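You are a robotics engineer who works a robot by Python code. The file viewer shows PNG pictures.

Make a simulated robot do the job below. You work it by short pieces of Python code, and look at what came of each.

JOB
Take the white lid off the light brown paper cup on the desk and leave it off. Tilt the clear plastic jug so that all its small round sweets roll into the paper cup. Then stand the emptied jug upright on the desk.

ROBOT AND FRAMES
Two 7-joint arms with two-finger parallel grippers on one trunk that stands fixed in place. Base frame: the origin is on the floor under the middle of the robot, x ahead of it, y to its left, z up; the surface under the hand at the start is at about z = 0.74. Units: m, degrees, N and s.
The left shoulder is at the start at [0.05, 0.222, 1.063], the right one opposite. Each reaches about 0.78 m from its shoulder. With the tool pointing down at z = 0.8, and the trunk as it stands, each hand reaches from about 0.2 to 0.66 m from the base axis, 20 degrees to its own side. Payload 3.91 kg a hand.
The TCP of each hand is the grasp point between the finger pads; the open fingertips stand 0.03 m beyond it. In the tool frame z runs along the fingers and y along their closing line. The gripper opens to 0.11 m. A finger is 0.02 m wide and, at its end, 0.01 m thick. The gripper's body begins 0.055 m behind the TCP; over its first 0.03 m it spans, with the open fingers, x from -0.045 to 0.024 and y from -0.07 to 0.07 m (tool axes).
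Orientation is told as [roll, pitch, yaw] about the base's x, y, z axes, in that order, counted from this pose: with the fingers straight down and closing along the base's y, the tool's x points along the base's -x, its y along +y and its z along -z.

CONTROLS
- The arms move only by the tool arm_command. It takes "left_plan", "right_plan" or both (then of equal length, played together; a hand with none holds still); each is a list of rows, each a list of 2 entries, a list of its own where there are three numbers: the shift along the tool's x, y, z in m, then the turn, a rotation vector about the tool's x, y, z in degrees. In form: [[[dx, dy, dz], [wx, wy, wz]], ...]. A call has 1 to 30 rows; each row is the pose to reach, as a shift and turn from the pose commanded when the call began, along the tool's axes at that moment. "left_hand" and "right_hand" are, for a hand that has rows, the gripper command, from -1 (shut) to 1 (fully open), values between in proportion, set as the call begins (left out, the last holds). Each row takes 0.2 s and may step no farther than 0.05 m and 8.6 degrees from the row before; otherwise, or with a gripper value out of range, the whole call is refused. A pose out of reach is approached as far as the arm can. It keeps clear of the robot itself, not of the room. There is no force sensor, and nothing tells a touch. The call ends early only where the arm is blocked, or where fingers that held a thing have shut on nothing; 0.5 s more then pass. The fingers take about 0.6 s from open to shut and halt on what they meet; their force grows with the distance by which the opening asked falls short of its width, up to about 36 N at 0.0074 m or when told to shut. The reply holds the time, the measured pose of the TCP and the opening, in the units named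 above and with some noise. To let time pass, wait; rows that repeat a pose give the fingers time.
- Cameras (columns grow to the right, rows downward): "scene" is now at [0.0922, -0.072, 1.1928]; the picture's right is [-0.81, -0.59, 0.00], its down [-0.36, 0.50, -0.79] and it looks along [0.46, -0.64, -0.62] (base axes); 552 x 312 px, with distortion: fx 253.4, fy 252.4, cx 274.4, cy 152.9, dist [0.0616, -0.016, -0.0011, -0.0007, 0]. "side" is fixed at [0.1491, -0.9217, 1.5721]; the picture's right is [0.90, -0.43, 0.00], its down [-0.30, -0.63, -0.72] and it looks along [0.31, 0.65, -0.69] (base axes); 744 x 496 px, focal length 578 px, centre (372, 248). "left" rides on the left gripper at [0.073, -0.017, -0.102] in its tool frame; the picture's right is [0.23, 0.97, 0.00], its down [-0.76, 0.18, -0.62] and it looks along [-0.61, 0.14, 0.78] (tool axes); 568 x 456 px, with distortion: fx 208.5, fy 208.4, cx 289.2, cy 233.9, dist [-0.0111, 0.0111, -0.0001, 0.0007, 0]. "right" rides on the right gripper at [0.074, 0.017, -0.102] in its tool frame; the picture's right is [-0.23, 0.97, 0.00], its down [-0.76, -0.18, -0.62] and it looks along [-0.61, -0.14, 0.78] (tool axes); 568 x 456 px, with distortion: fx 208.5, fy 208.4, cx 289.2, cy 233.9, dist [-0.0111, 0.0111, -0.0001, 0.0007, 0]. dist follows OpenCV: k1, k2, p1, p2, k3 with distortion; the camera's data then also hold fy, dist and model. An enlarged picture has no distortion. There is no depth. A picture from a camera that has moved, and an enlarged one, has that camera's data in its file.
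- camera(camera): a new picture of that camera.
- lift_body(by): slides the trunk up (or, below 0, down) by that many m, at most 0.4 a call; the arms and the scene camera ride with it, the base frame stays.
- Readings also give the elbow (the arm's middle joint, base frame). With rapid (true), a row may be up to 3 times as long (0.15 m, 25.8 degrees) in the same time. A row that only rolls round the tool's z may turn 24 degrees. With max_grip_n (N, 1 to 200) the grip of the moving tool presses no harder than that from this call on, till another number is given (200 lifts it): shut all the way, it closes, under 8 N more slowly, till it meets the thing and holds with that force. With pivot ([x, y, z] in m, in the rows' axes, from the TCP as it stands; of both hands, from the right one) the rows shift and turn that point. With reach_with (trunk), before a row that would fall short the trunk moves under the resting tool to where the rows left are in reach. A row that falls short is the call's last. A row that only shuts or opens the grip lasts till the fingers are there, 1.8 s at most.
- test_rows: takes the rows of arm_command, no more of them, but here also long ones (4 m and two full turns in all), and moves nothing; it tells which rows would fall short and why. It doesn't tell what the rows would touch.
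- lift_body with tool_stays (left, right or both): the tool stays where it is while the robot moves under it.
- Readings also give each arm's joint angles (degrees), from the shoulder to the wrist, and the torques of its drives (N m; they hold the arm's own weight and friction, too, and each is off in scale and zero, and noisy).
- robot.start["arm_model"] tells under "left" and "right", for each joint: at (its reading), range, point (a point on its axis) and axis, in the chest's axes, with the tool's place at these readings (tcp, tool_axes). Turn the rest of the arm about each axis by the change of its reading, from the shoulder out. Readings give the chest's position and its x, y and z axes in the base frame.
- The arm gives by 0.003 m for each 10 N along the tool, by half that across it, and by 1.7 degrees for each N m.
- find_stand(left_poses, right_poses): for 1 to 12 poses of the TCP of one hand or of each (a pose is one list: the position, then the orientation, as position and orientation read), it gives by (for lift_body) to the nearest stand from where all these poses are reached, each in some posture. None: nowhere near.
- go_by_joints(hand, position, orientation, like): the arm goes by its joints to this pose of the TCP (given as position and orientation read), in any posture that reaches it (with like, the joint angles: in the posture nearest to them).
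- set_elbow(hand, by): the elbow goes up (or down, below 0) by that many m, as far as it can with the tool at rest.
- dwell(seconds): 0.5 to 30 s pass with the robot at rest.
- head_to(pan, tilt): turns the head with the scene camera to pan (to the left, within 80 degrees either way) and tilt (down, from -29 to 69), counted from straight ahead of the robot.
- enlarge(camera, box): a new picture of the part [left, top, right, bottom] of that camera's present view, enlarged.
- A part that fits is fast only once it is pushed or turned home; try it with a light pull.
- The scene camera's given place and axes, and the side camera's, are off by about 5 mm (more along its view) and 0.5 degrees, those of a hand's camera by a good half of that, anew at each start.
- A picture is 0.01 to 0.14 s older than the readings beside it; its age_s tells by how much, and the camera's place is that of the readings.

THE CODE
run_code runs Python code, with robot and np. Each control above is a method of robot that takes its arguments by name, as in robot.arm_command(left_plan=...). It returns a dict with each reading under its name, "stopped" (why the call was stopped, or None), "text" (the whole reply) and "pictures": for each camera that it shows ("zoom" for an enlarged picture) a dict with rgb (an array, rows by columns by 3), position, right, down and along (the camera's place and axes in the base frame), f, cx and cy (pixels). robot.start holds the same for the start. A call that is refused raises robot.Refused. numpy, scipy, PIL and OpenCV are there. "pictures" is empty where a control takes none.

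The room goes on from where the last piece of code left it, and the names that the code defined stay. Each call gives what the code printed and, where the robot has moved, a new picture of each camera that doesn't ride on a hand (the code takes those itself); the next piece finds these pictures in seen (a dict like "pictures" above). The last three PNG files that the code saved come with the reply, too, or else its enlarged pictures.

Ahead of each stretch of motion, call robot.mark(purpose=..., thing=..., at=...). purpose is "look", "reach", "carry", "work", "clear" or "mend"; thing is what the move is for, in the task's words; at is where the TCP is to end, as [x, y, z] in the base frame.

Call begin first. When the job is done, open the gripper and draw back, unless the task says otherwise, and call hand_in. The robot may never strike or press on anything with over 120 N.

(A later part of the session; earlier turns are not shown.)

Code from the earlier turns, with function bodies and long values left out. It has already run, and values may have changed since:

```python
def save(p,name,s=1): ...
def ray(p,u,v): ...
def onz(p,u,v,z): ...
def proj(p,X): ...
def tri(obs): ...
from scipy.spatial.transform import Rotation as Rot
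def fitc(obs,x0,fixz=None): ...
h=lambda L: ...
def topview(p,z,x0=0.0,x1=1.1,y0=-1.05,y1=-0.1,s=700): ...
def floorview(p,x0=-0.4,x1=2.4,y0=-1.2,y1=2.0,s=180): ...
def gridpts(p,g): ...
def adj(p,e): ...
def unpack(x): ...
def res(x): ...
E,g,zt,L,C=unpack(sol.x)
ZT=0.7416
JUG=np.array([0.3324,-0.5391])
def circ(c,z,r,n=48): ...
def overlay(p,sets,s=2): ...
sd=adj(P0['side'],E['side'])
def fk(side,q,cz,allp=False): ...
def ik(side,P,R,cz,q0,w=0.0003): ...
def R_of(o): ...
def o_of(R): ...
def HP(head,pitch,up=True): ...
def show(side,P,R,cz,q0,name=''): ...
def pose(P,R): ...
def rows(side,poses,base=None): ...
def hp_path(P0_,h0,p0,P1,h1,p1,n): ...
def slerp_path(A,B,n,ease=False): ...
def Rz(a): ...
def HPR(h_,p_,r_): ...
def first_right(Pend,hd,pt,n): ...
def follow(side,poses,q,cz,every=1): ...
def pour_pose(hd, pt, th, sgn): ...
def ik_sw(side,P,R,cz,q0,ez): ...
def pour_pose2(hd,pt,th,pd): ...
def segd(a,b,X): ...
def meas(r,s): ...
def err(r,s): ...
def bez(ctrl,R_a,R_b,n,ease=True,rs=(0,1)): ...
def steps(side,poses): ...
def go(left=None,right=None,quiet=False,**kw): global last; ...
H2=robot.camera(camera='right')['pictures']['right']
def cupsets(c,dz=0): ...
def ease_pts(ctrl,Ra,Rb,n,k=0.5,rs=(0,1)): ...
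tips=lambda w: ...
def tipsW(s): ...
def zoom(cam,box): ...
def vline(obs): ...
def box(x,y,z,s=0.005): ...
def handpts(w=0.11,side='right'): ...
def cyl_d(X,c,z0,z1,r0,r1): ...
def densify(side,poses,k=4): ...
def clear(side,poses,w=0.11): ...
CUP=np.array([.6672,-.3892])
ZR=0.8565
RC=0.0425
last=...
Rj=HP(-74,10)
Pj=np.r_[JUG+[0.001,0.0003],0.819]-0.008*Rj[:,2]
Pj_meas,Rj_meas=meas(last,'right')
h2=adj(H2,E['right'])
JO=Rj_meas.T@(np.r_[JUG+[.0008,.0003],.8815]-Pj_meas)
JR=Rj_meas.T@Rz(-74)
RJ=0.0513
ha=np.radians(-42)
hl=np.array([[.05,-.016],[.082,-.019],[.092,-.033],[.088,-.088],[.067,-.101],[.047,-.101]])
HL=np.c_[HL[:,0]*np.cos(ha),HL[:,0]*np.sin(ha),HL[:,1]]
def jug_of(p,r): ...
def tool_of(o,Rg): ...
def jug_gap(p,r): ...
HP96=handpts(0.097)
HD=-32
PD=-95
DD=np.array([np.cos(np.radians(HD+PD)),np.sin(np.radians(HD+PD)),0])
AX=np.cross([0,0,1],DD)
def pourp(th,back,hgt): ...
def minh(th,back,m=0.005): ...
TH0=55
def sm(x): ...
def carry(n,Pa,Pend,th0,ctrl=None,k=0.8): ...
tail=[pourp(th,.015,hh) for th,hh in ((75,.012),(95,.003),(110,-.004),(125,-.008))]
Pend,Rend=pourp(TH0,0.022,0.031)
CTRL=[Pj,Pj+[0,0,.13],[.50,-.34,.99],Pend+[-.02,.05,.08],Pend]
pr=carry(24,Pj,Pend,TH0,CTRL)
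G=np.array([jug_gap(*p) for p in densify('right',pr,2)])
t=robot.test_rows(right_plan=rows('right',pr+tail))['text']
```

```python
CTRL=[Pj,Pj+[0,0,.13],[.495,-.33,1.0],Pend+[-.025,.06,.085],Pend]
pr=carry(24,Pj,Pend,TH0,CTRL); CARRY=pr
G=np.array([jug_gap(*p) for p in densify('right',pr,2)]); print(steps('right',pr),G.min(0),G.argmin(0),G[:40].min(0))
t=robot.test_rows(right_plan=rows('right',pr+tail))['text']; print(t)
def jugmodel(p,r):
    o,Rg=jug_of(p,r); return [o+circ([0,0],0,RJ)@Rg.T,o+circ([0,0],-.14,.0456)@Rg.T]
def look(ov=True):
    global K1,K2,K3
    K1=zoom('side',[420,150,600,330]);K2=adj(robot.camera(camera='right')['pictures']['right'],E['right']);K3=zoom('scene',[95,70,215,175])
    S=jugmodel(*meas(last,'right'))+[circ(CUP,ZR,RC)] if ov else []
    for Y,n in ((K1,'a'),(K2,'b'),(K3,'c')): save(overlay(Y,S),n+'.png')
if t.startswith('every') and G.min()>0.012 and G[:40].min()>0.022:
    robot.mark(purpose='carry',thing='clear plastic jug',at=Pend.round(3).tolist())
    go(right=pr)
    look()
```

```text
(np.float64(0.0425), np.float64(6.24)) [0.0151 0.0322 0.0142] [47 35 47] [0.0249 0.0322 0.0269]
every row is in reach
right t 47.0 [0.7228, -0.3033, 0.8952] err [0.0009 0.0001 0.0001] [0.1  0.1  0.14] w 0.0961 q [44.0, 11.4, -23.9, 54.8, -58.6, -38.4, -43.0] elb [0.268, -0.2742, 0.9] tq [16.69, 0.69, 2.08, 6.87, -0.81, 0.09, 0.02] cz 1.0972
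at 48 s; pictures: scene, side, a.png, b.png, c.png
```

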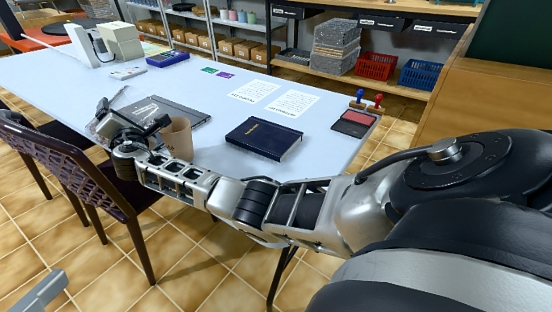

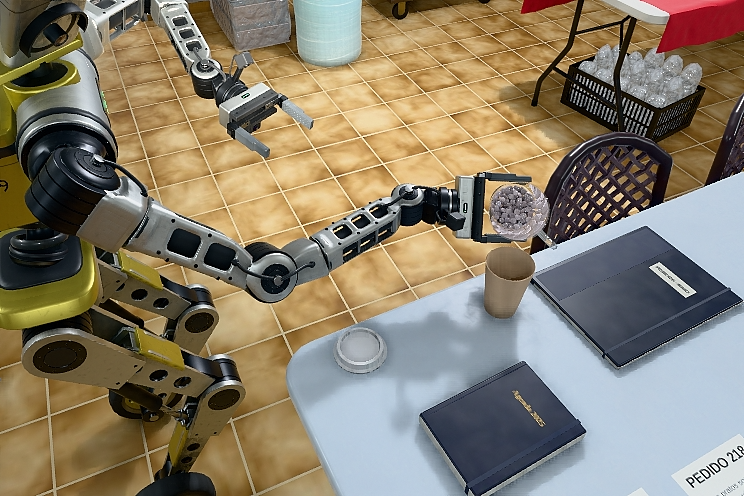

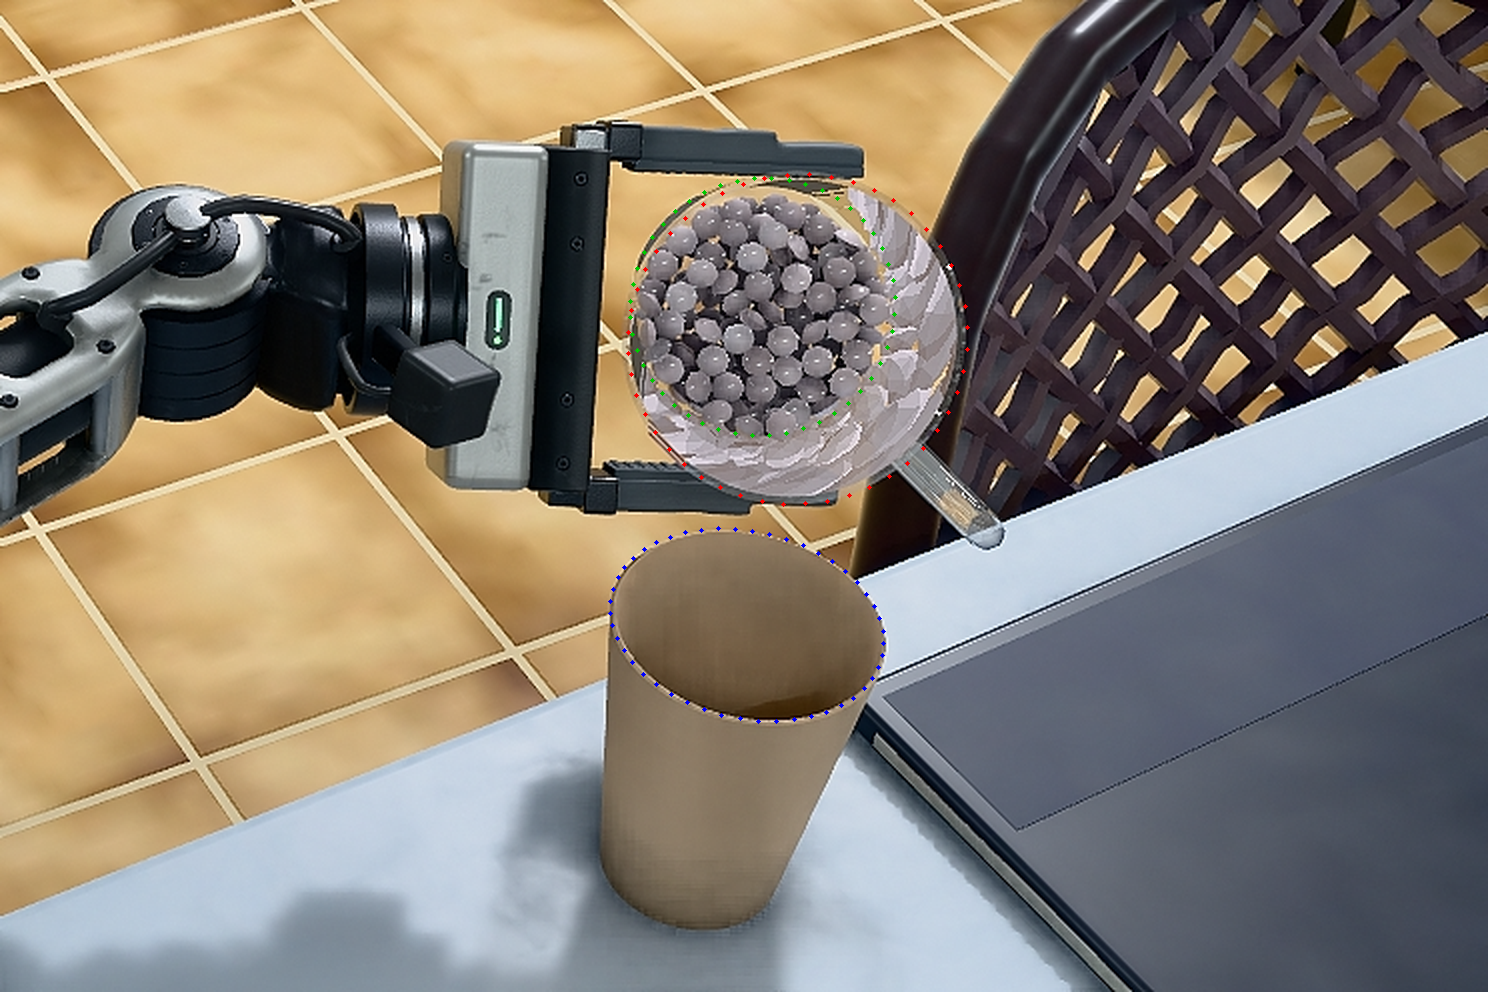

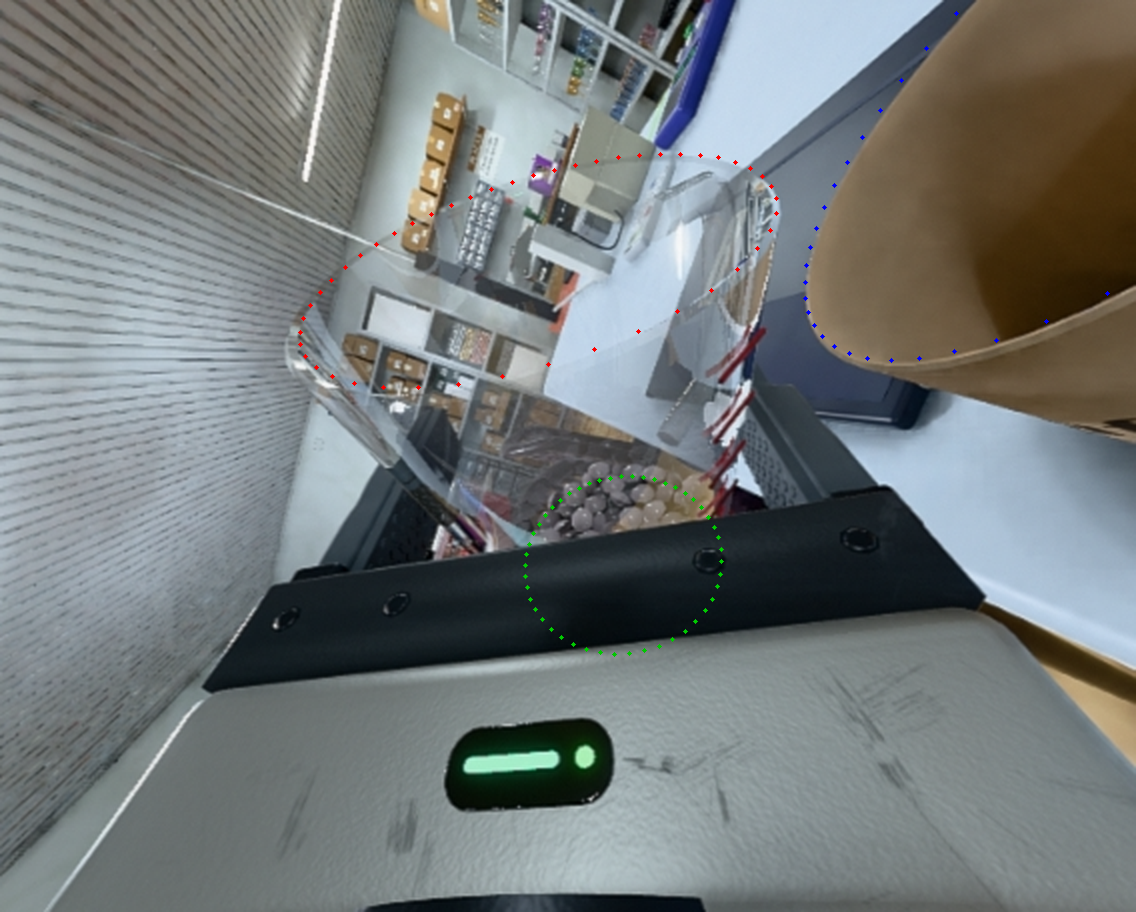

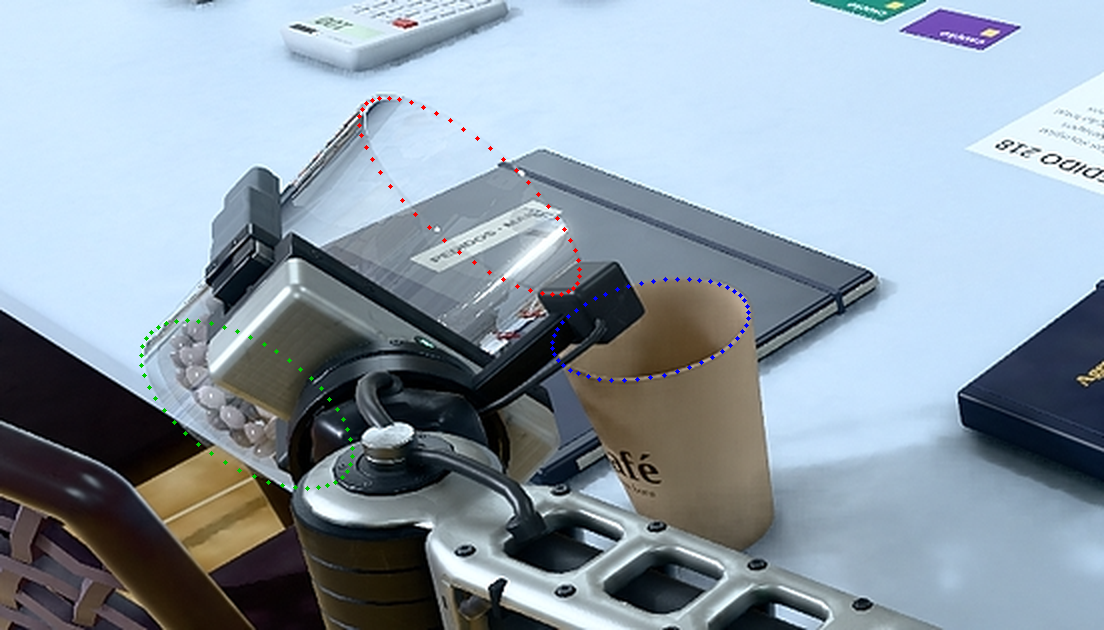

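```python
TT=[55,60,65,70,75,85,95,105,115,125,135]
BB=[.022,.019,.017,.016,.015,.015,.015,.016,.017,.017,.017]
HH=[.031,.023,.0175,.0143,.0118,.0067,.0022,-.002,-.0058,-.008,-.008]
def pp_(th): return pourp(th,np.interp(th,TT,BB),np.interp(th,TT,HH))
ths=np.arange(57.5,80.1,2.5); pr=[pp_(t) for t in ths]
print(steps('right',pr),np.array([jug_gap(*p) for p in pr]).min(0))
robot.mark(purpose='work',thing='clear plastic jug',at=pp_(115)[0].round(3).tolist())
go(right=pr); look()
```

```text
(np.float64(0.0027), np.float64(2.5)) [0.0055 0.0198 0.0146]
right t 50.0 [0.7121, -0.3169, 0.9057] err [ 0.0009  0.0006 -0.0005] [-0.13  0.22 -0.17] w 0.0961 q [40.9, 11.7, -19.9, 58.1, -67.2, -36.6, -14.7] elb [0.2562, -0.2736, 0.8892] tq [16.22, 0.73, 1.89, 6.84, -0.93, 0.02, 0.12] cz 1.0972
at 51 s; pictures: scene, side, a.png, b.png, c.png
```

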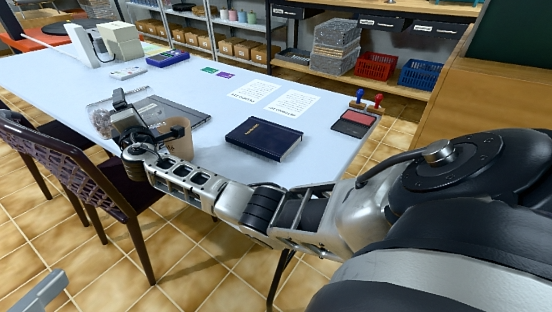

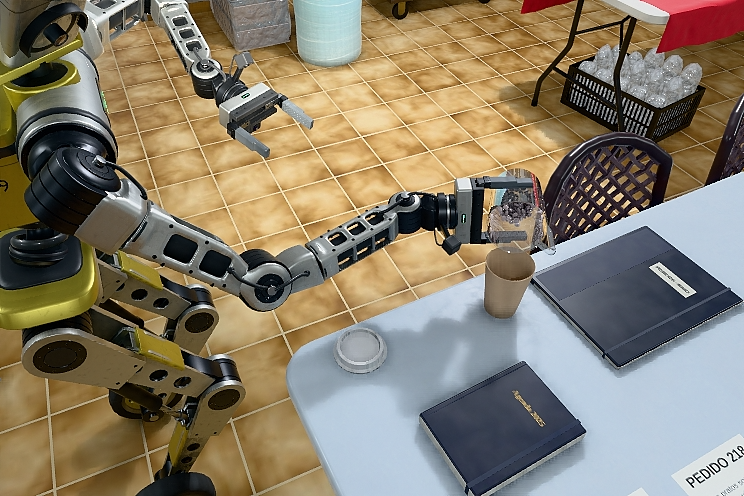

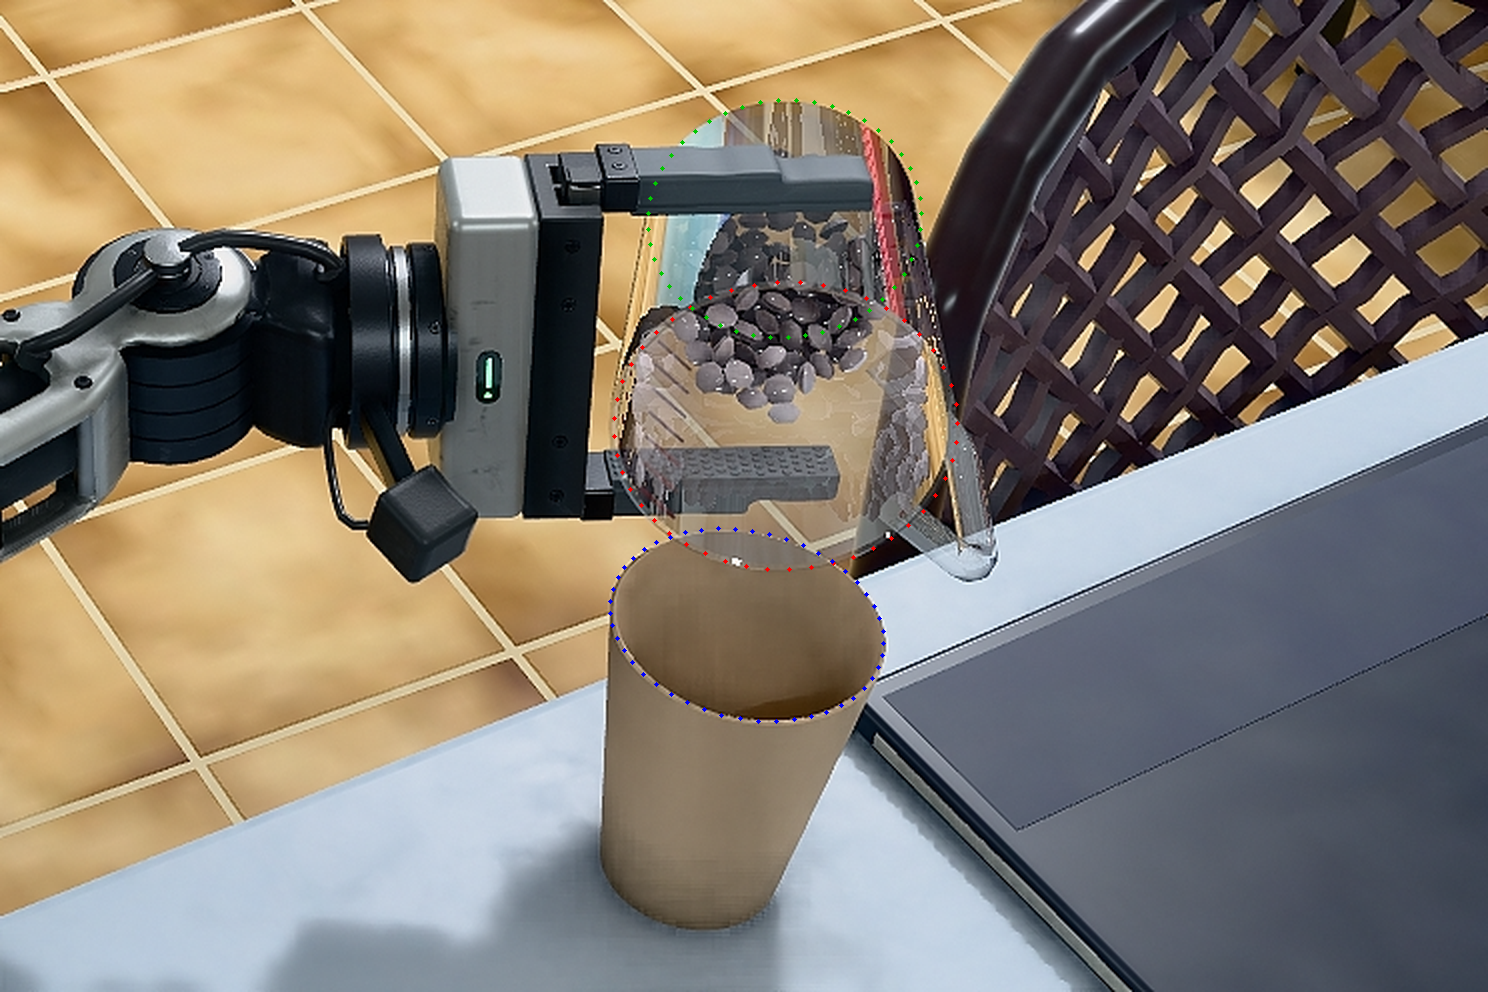

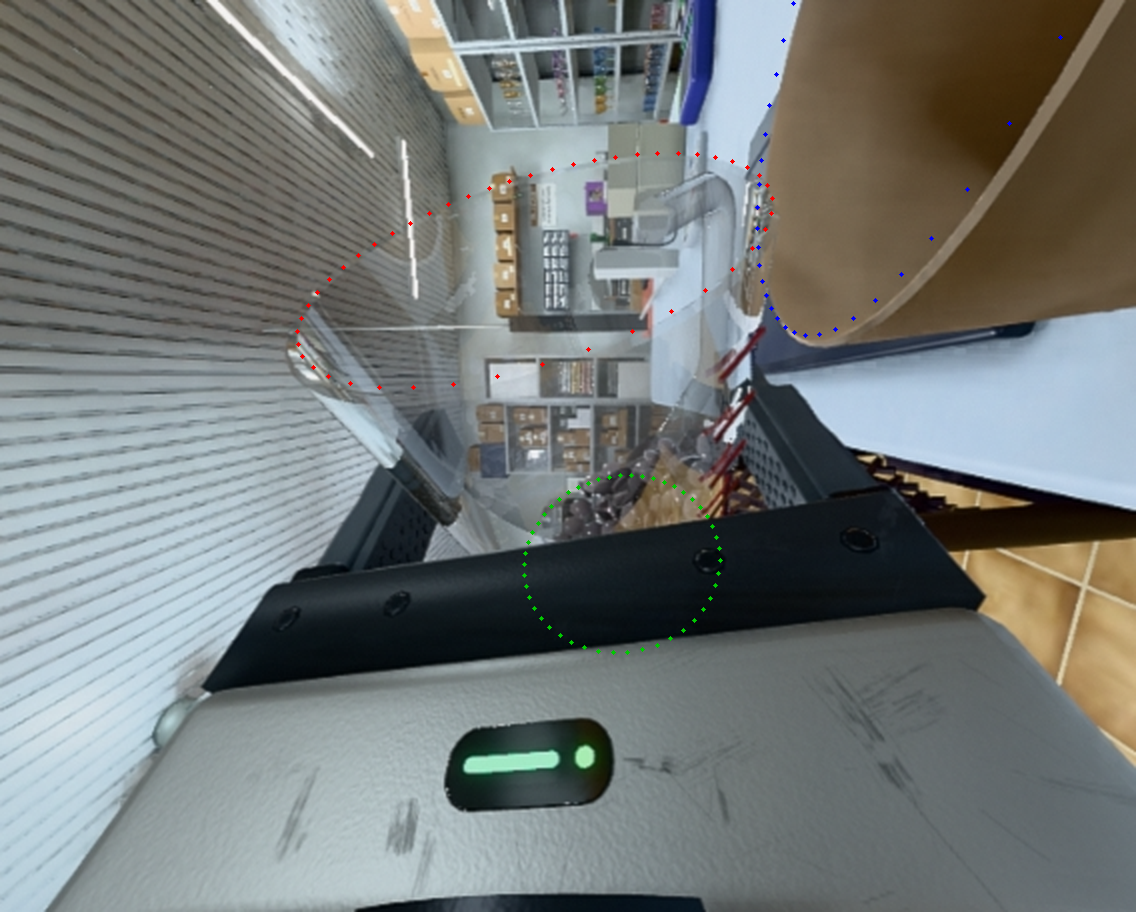

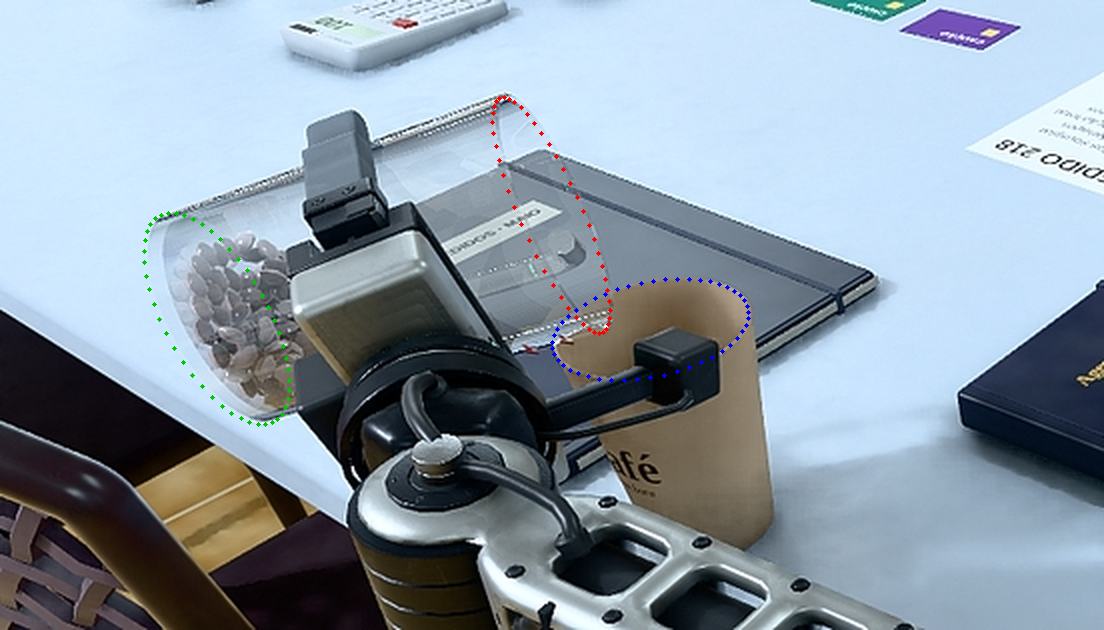

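```python
ths=np.arange(81.5,98.1,1.5); pr=[pp_(t) for t in ths]
print(ths[-1],steps('right',pr),np.array([jug_gap(*p) for p in pr]).min(0))
go(right=pr); look()
```

```text
98.0 (np.float64(0.0017), np.float64(1.5)) [0.0054 0.0161 0.021 ]
right t 53.5 [0.7025, -0.3297, 0.9174] err [0.0006 0.0002 0.0003] [-0.19  0.2   0.16] w 0.0962 q [39.1, 11.9, -17.1, 60.7, -72.0, -36.4, 4.8] elb [0.2466, -0.2783, 0.8824] tq [15.66, 1.56, 1.54, 6.96, -0.94, -0.14, 0.09] cz 1.0972
at 54 s; pictures: scene, side, a.png, b.png, c.png
```

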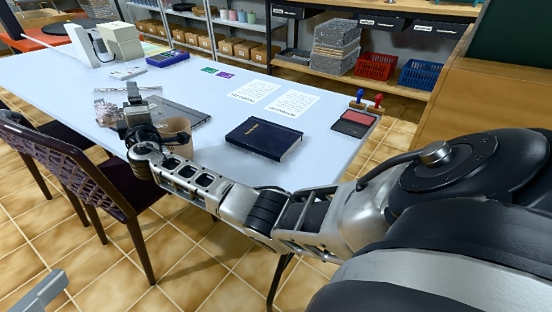

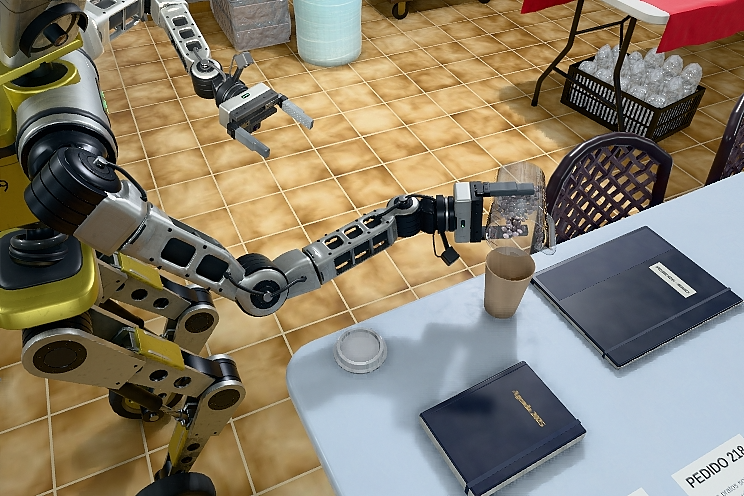

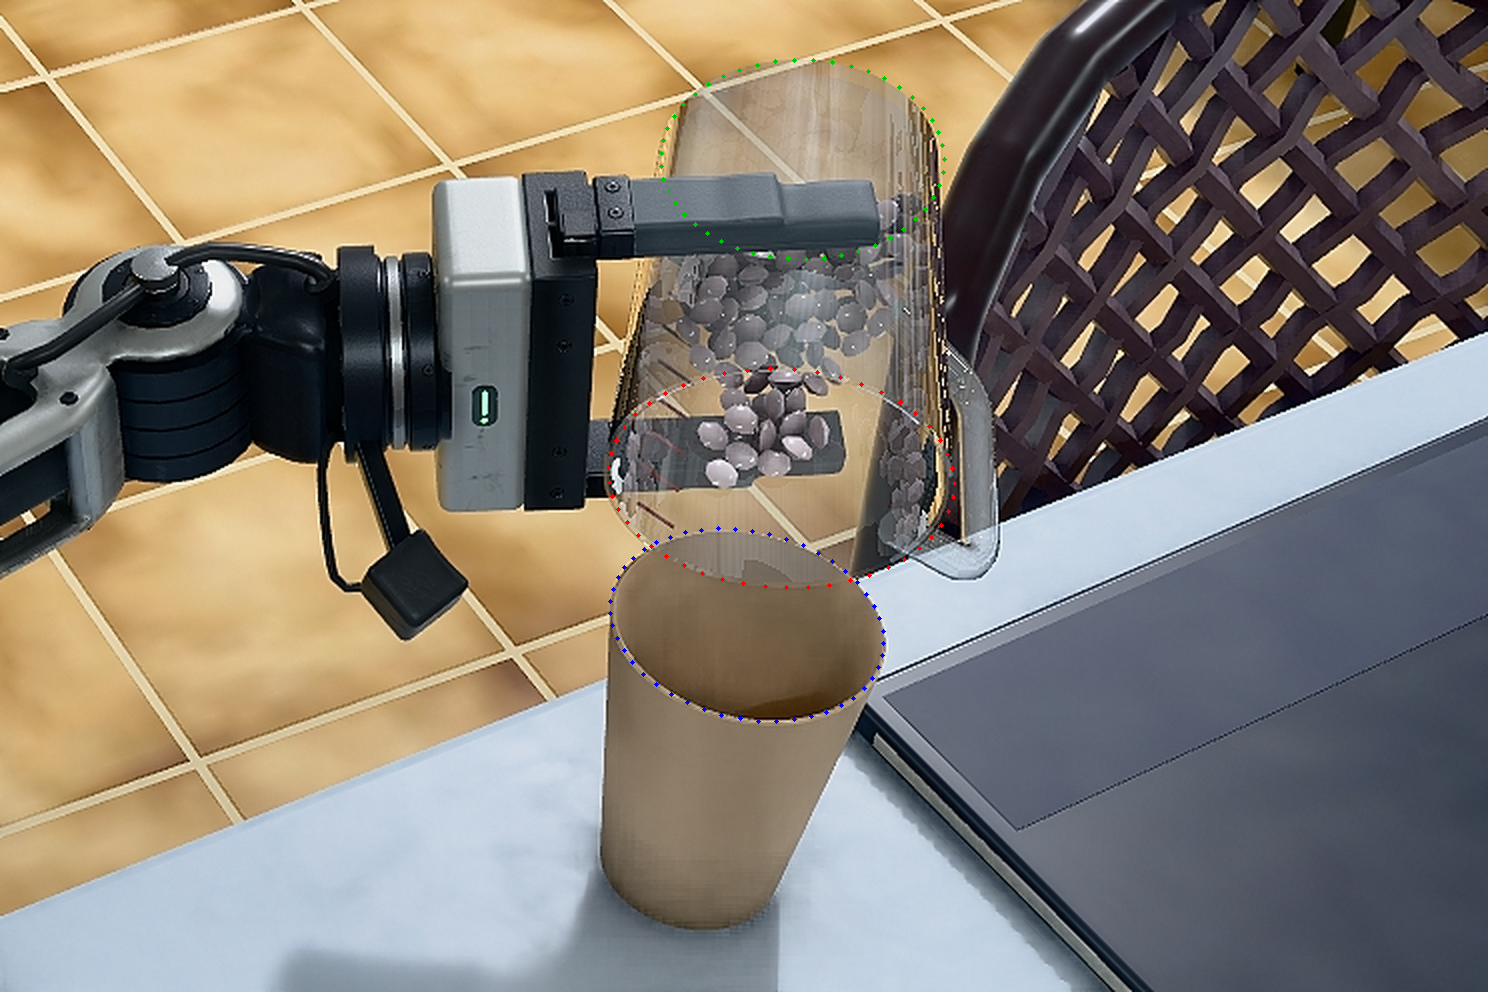

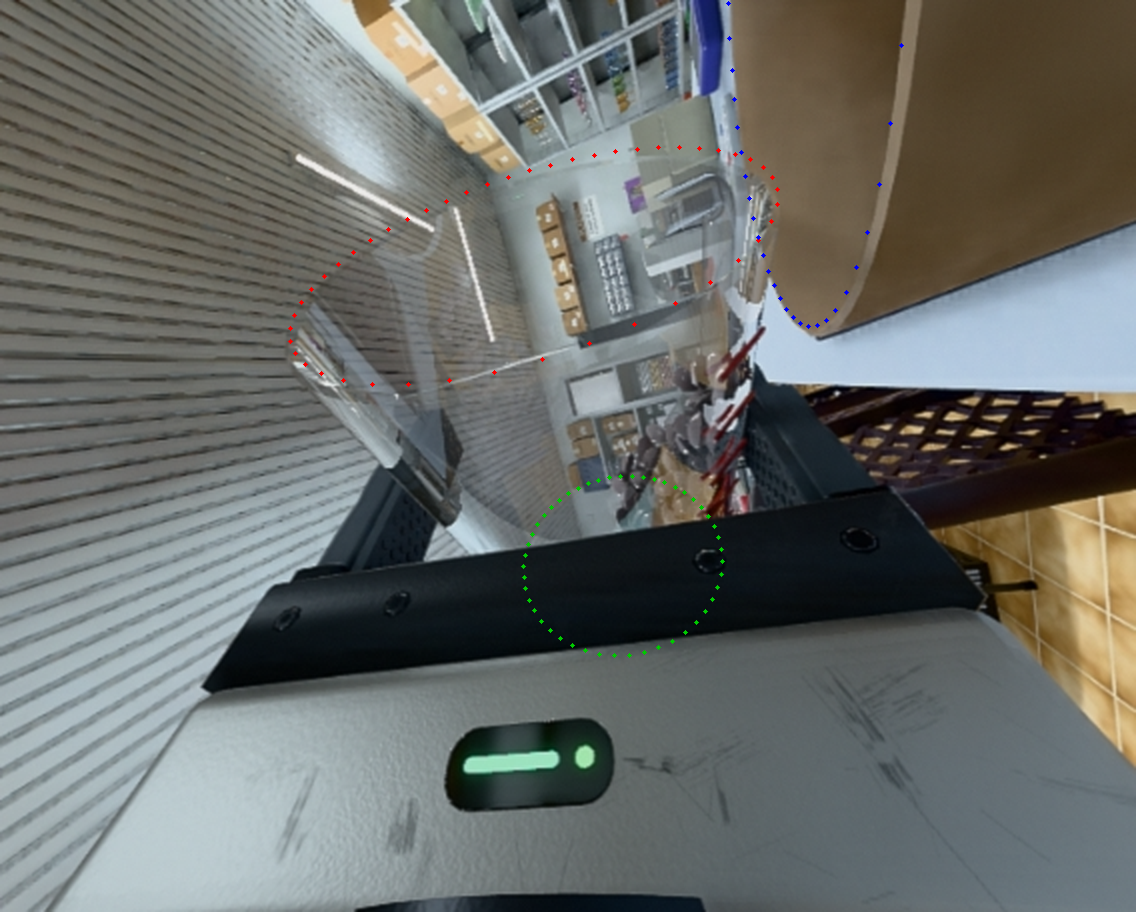

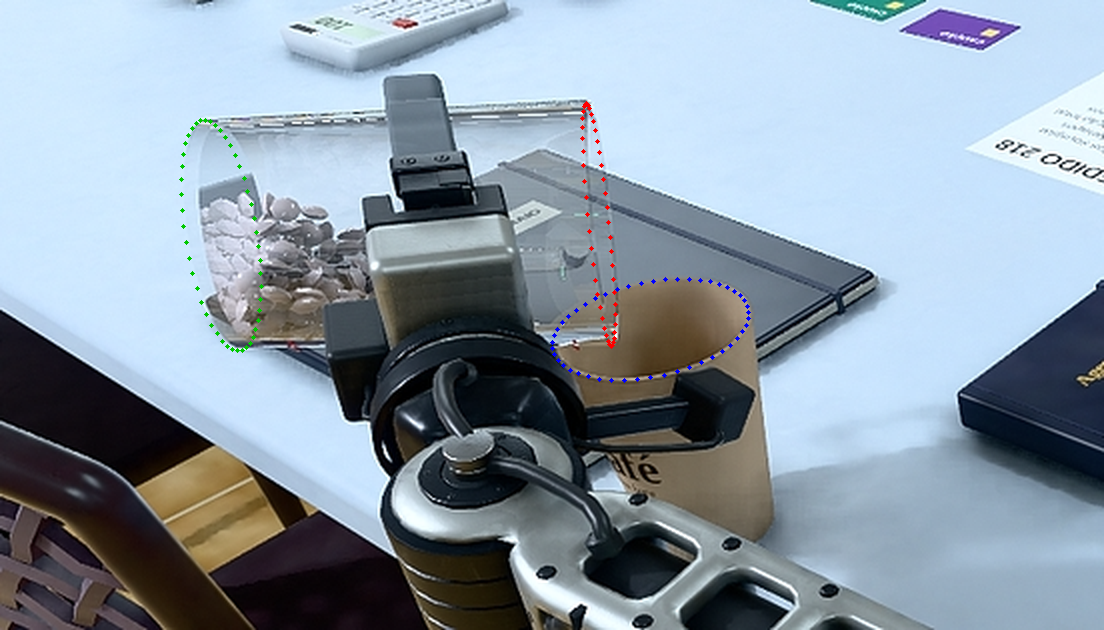

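```python
HH=[.031,.023,.0175,.0143,.0118,.0067,.0022,-.003,-.0068,-.009,-.009]
ths=np.arange(98.5,107.1,0.5); pr=[pp_(t) for t in ths]
print(ths[-1],steps('right',pr),np.array([jug_gap(*p) for p in pr]).min(0))
go(right=pr); look(False)
```

```text
107.0 (np.float64(0.0006), np.float64(0.5)) [0.0046 0.0133 0.0231]
right t 57.9 [0.6973, -0.3357, 0.9193] err [ 0.0009  0.0015 -0.0007] [-0.13  0.25  0.18] w 0.0962 q [38.2, 12.1, -16.0, 61.6, -74.6, -36.6, 15.2] elb [0.2465, -0.2762, 0.8784] tq [15.79, 1.18, 1.91, 7.37, -0.8, -0.02, 0.12] cz 1.0972
at 59 s; pictures: scene, side, a.png, b.png, c.png
```

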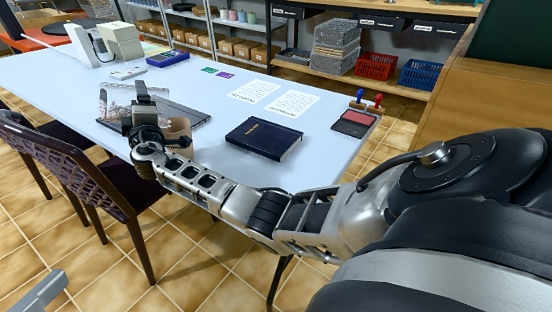

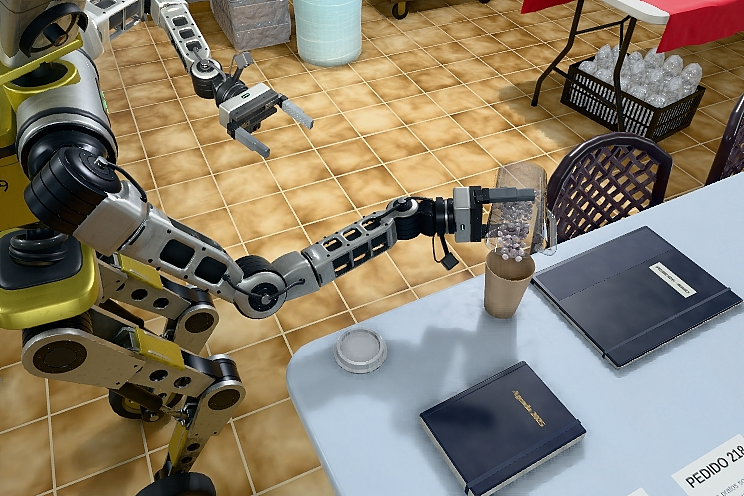

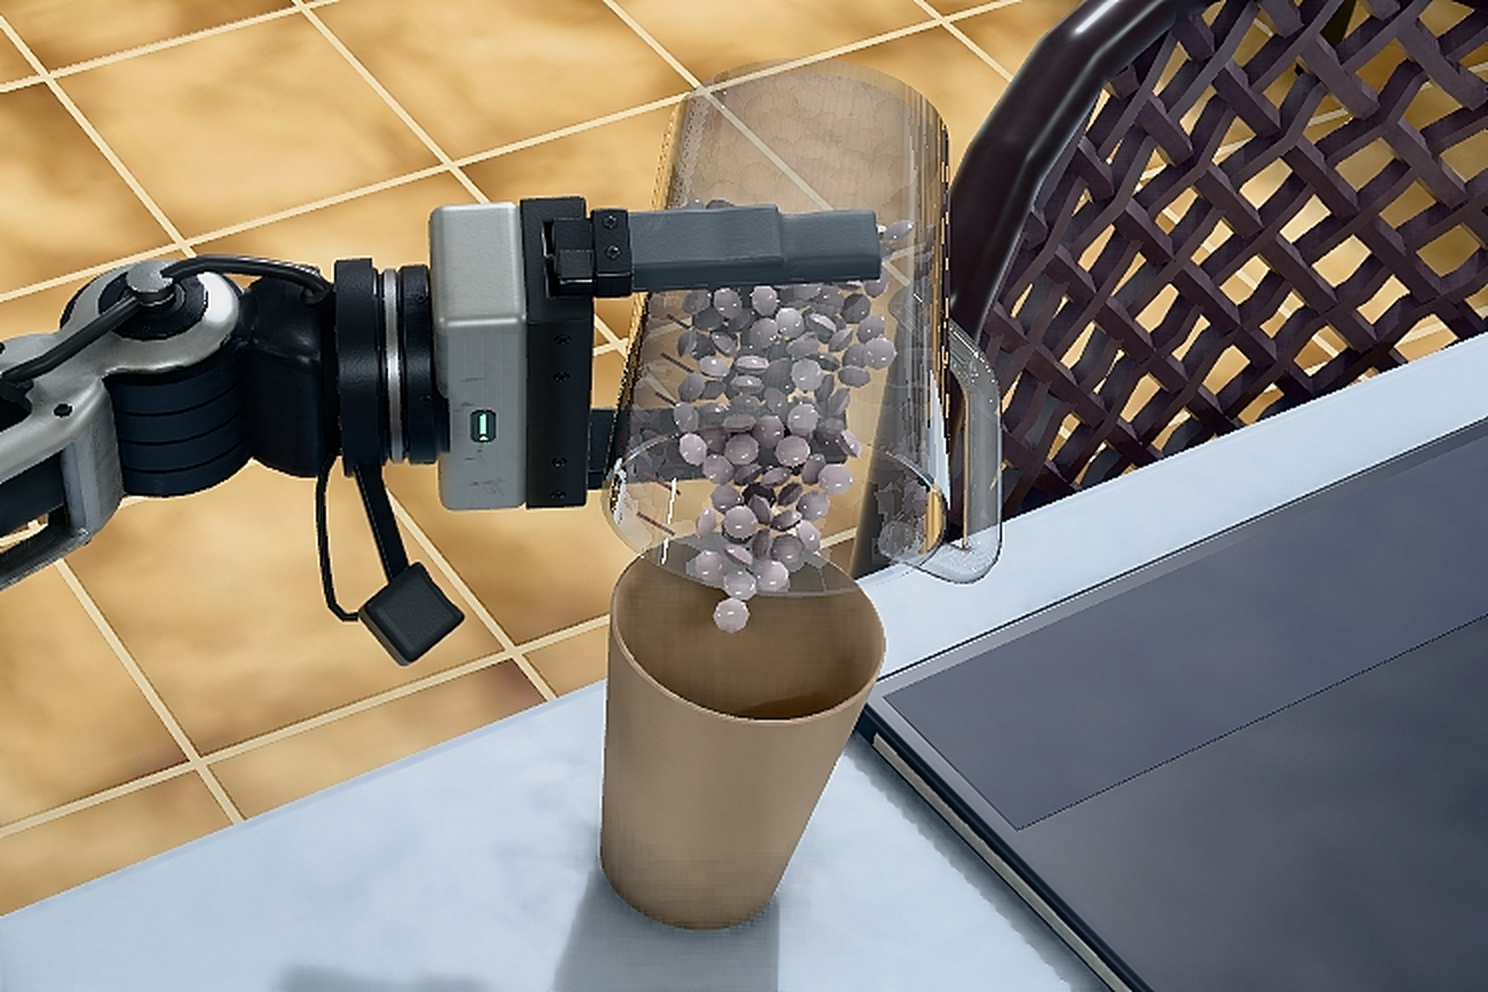

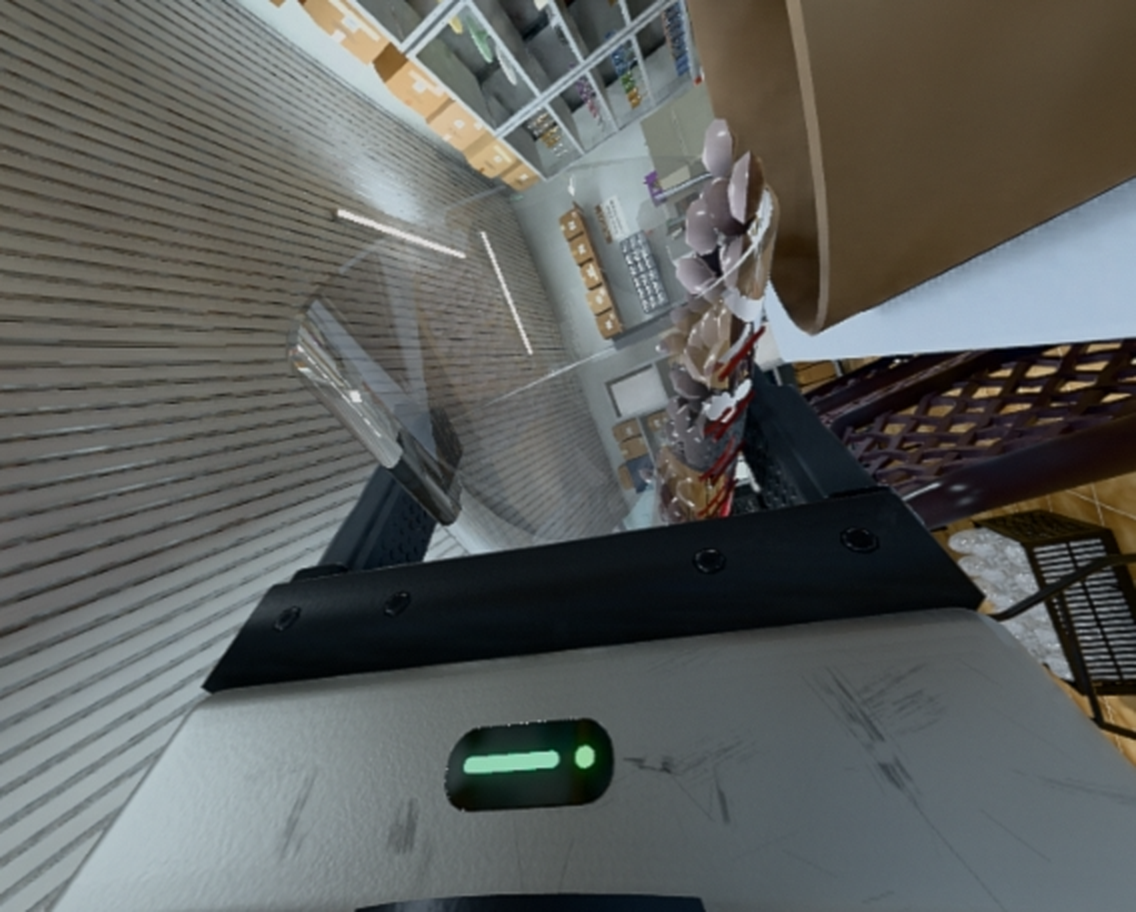

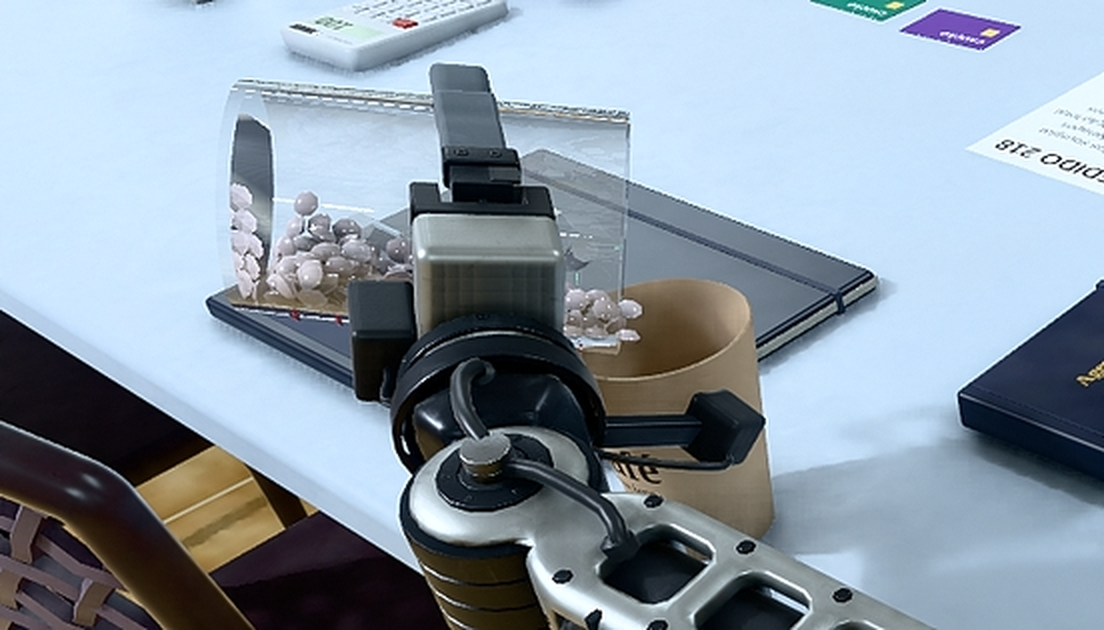

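```python
ths=np.arange(107.25,111.1,0.25); pr=[pp_(t) for t in ths]
go(right=pr); look(False)
```

```text
right t 62.9 [0.6942, -0.3409, 0.9213] err [ 0.0004 -0.0002  0.    ] [0.03 0.21 0.07] w 0.0962 q [37.6, 12.1, -15.3, 62.4, -75.0, -36.8, 18.9] elb [0.2421, -0.2764, 0.8789] tq [15.66, 2.2, 1.86, 7.51, -0.79, -0.01, 0.03] cz 1.0972
at 63 s; pictures: scene, side, a.png, b.png, c.png
```

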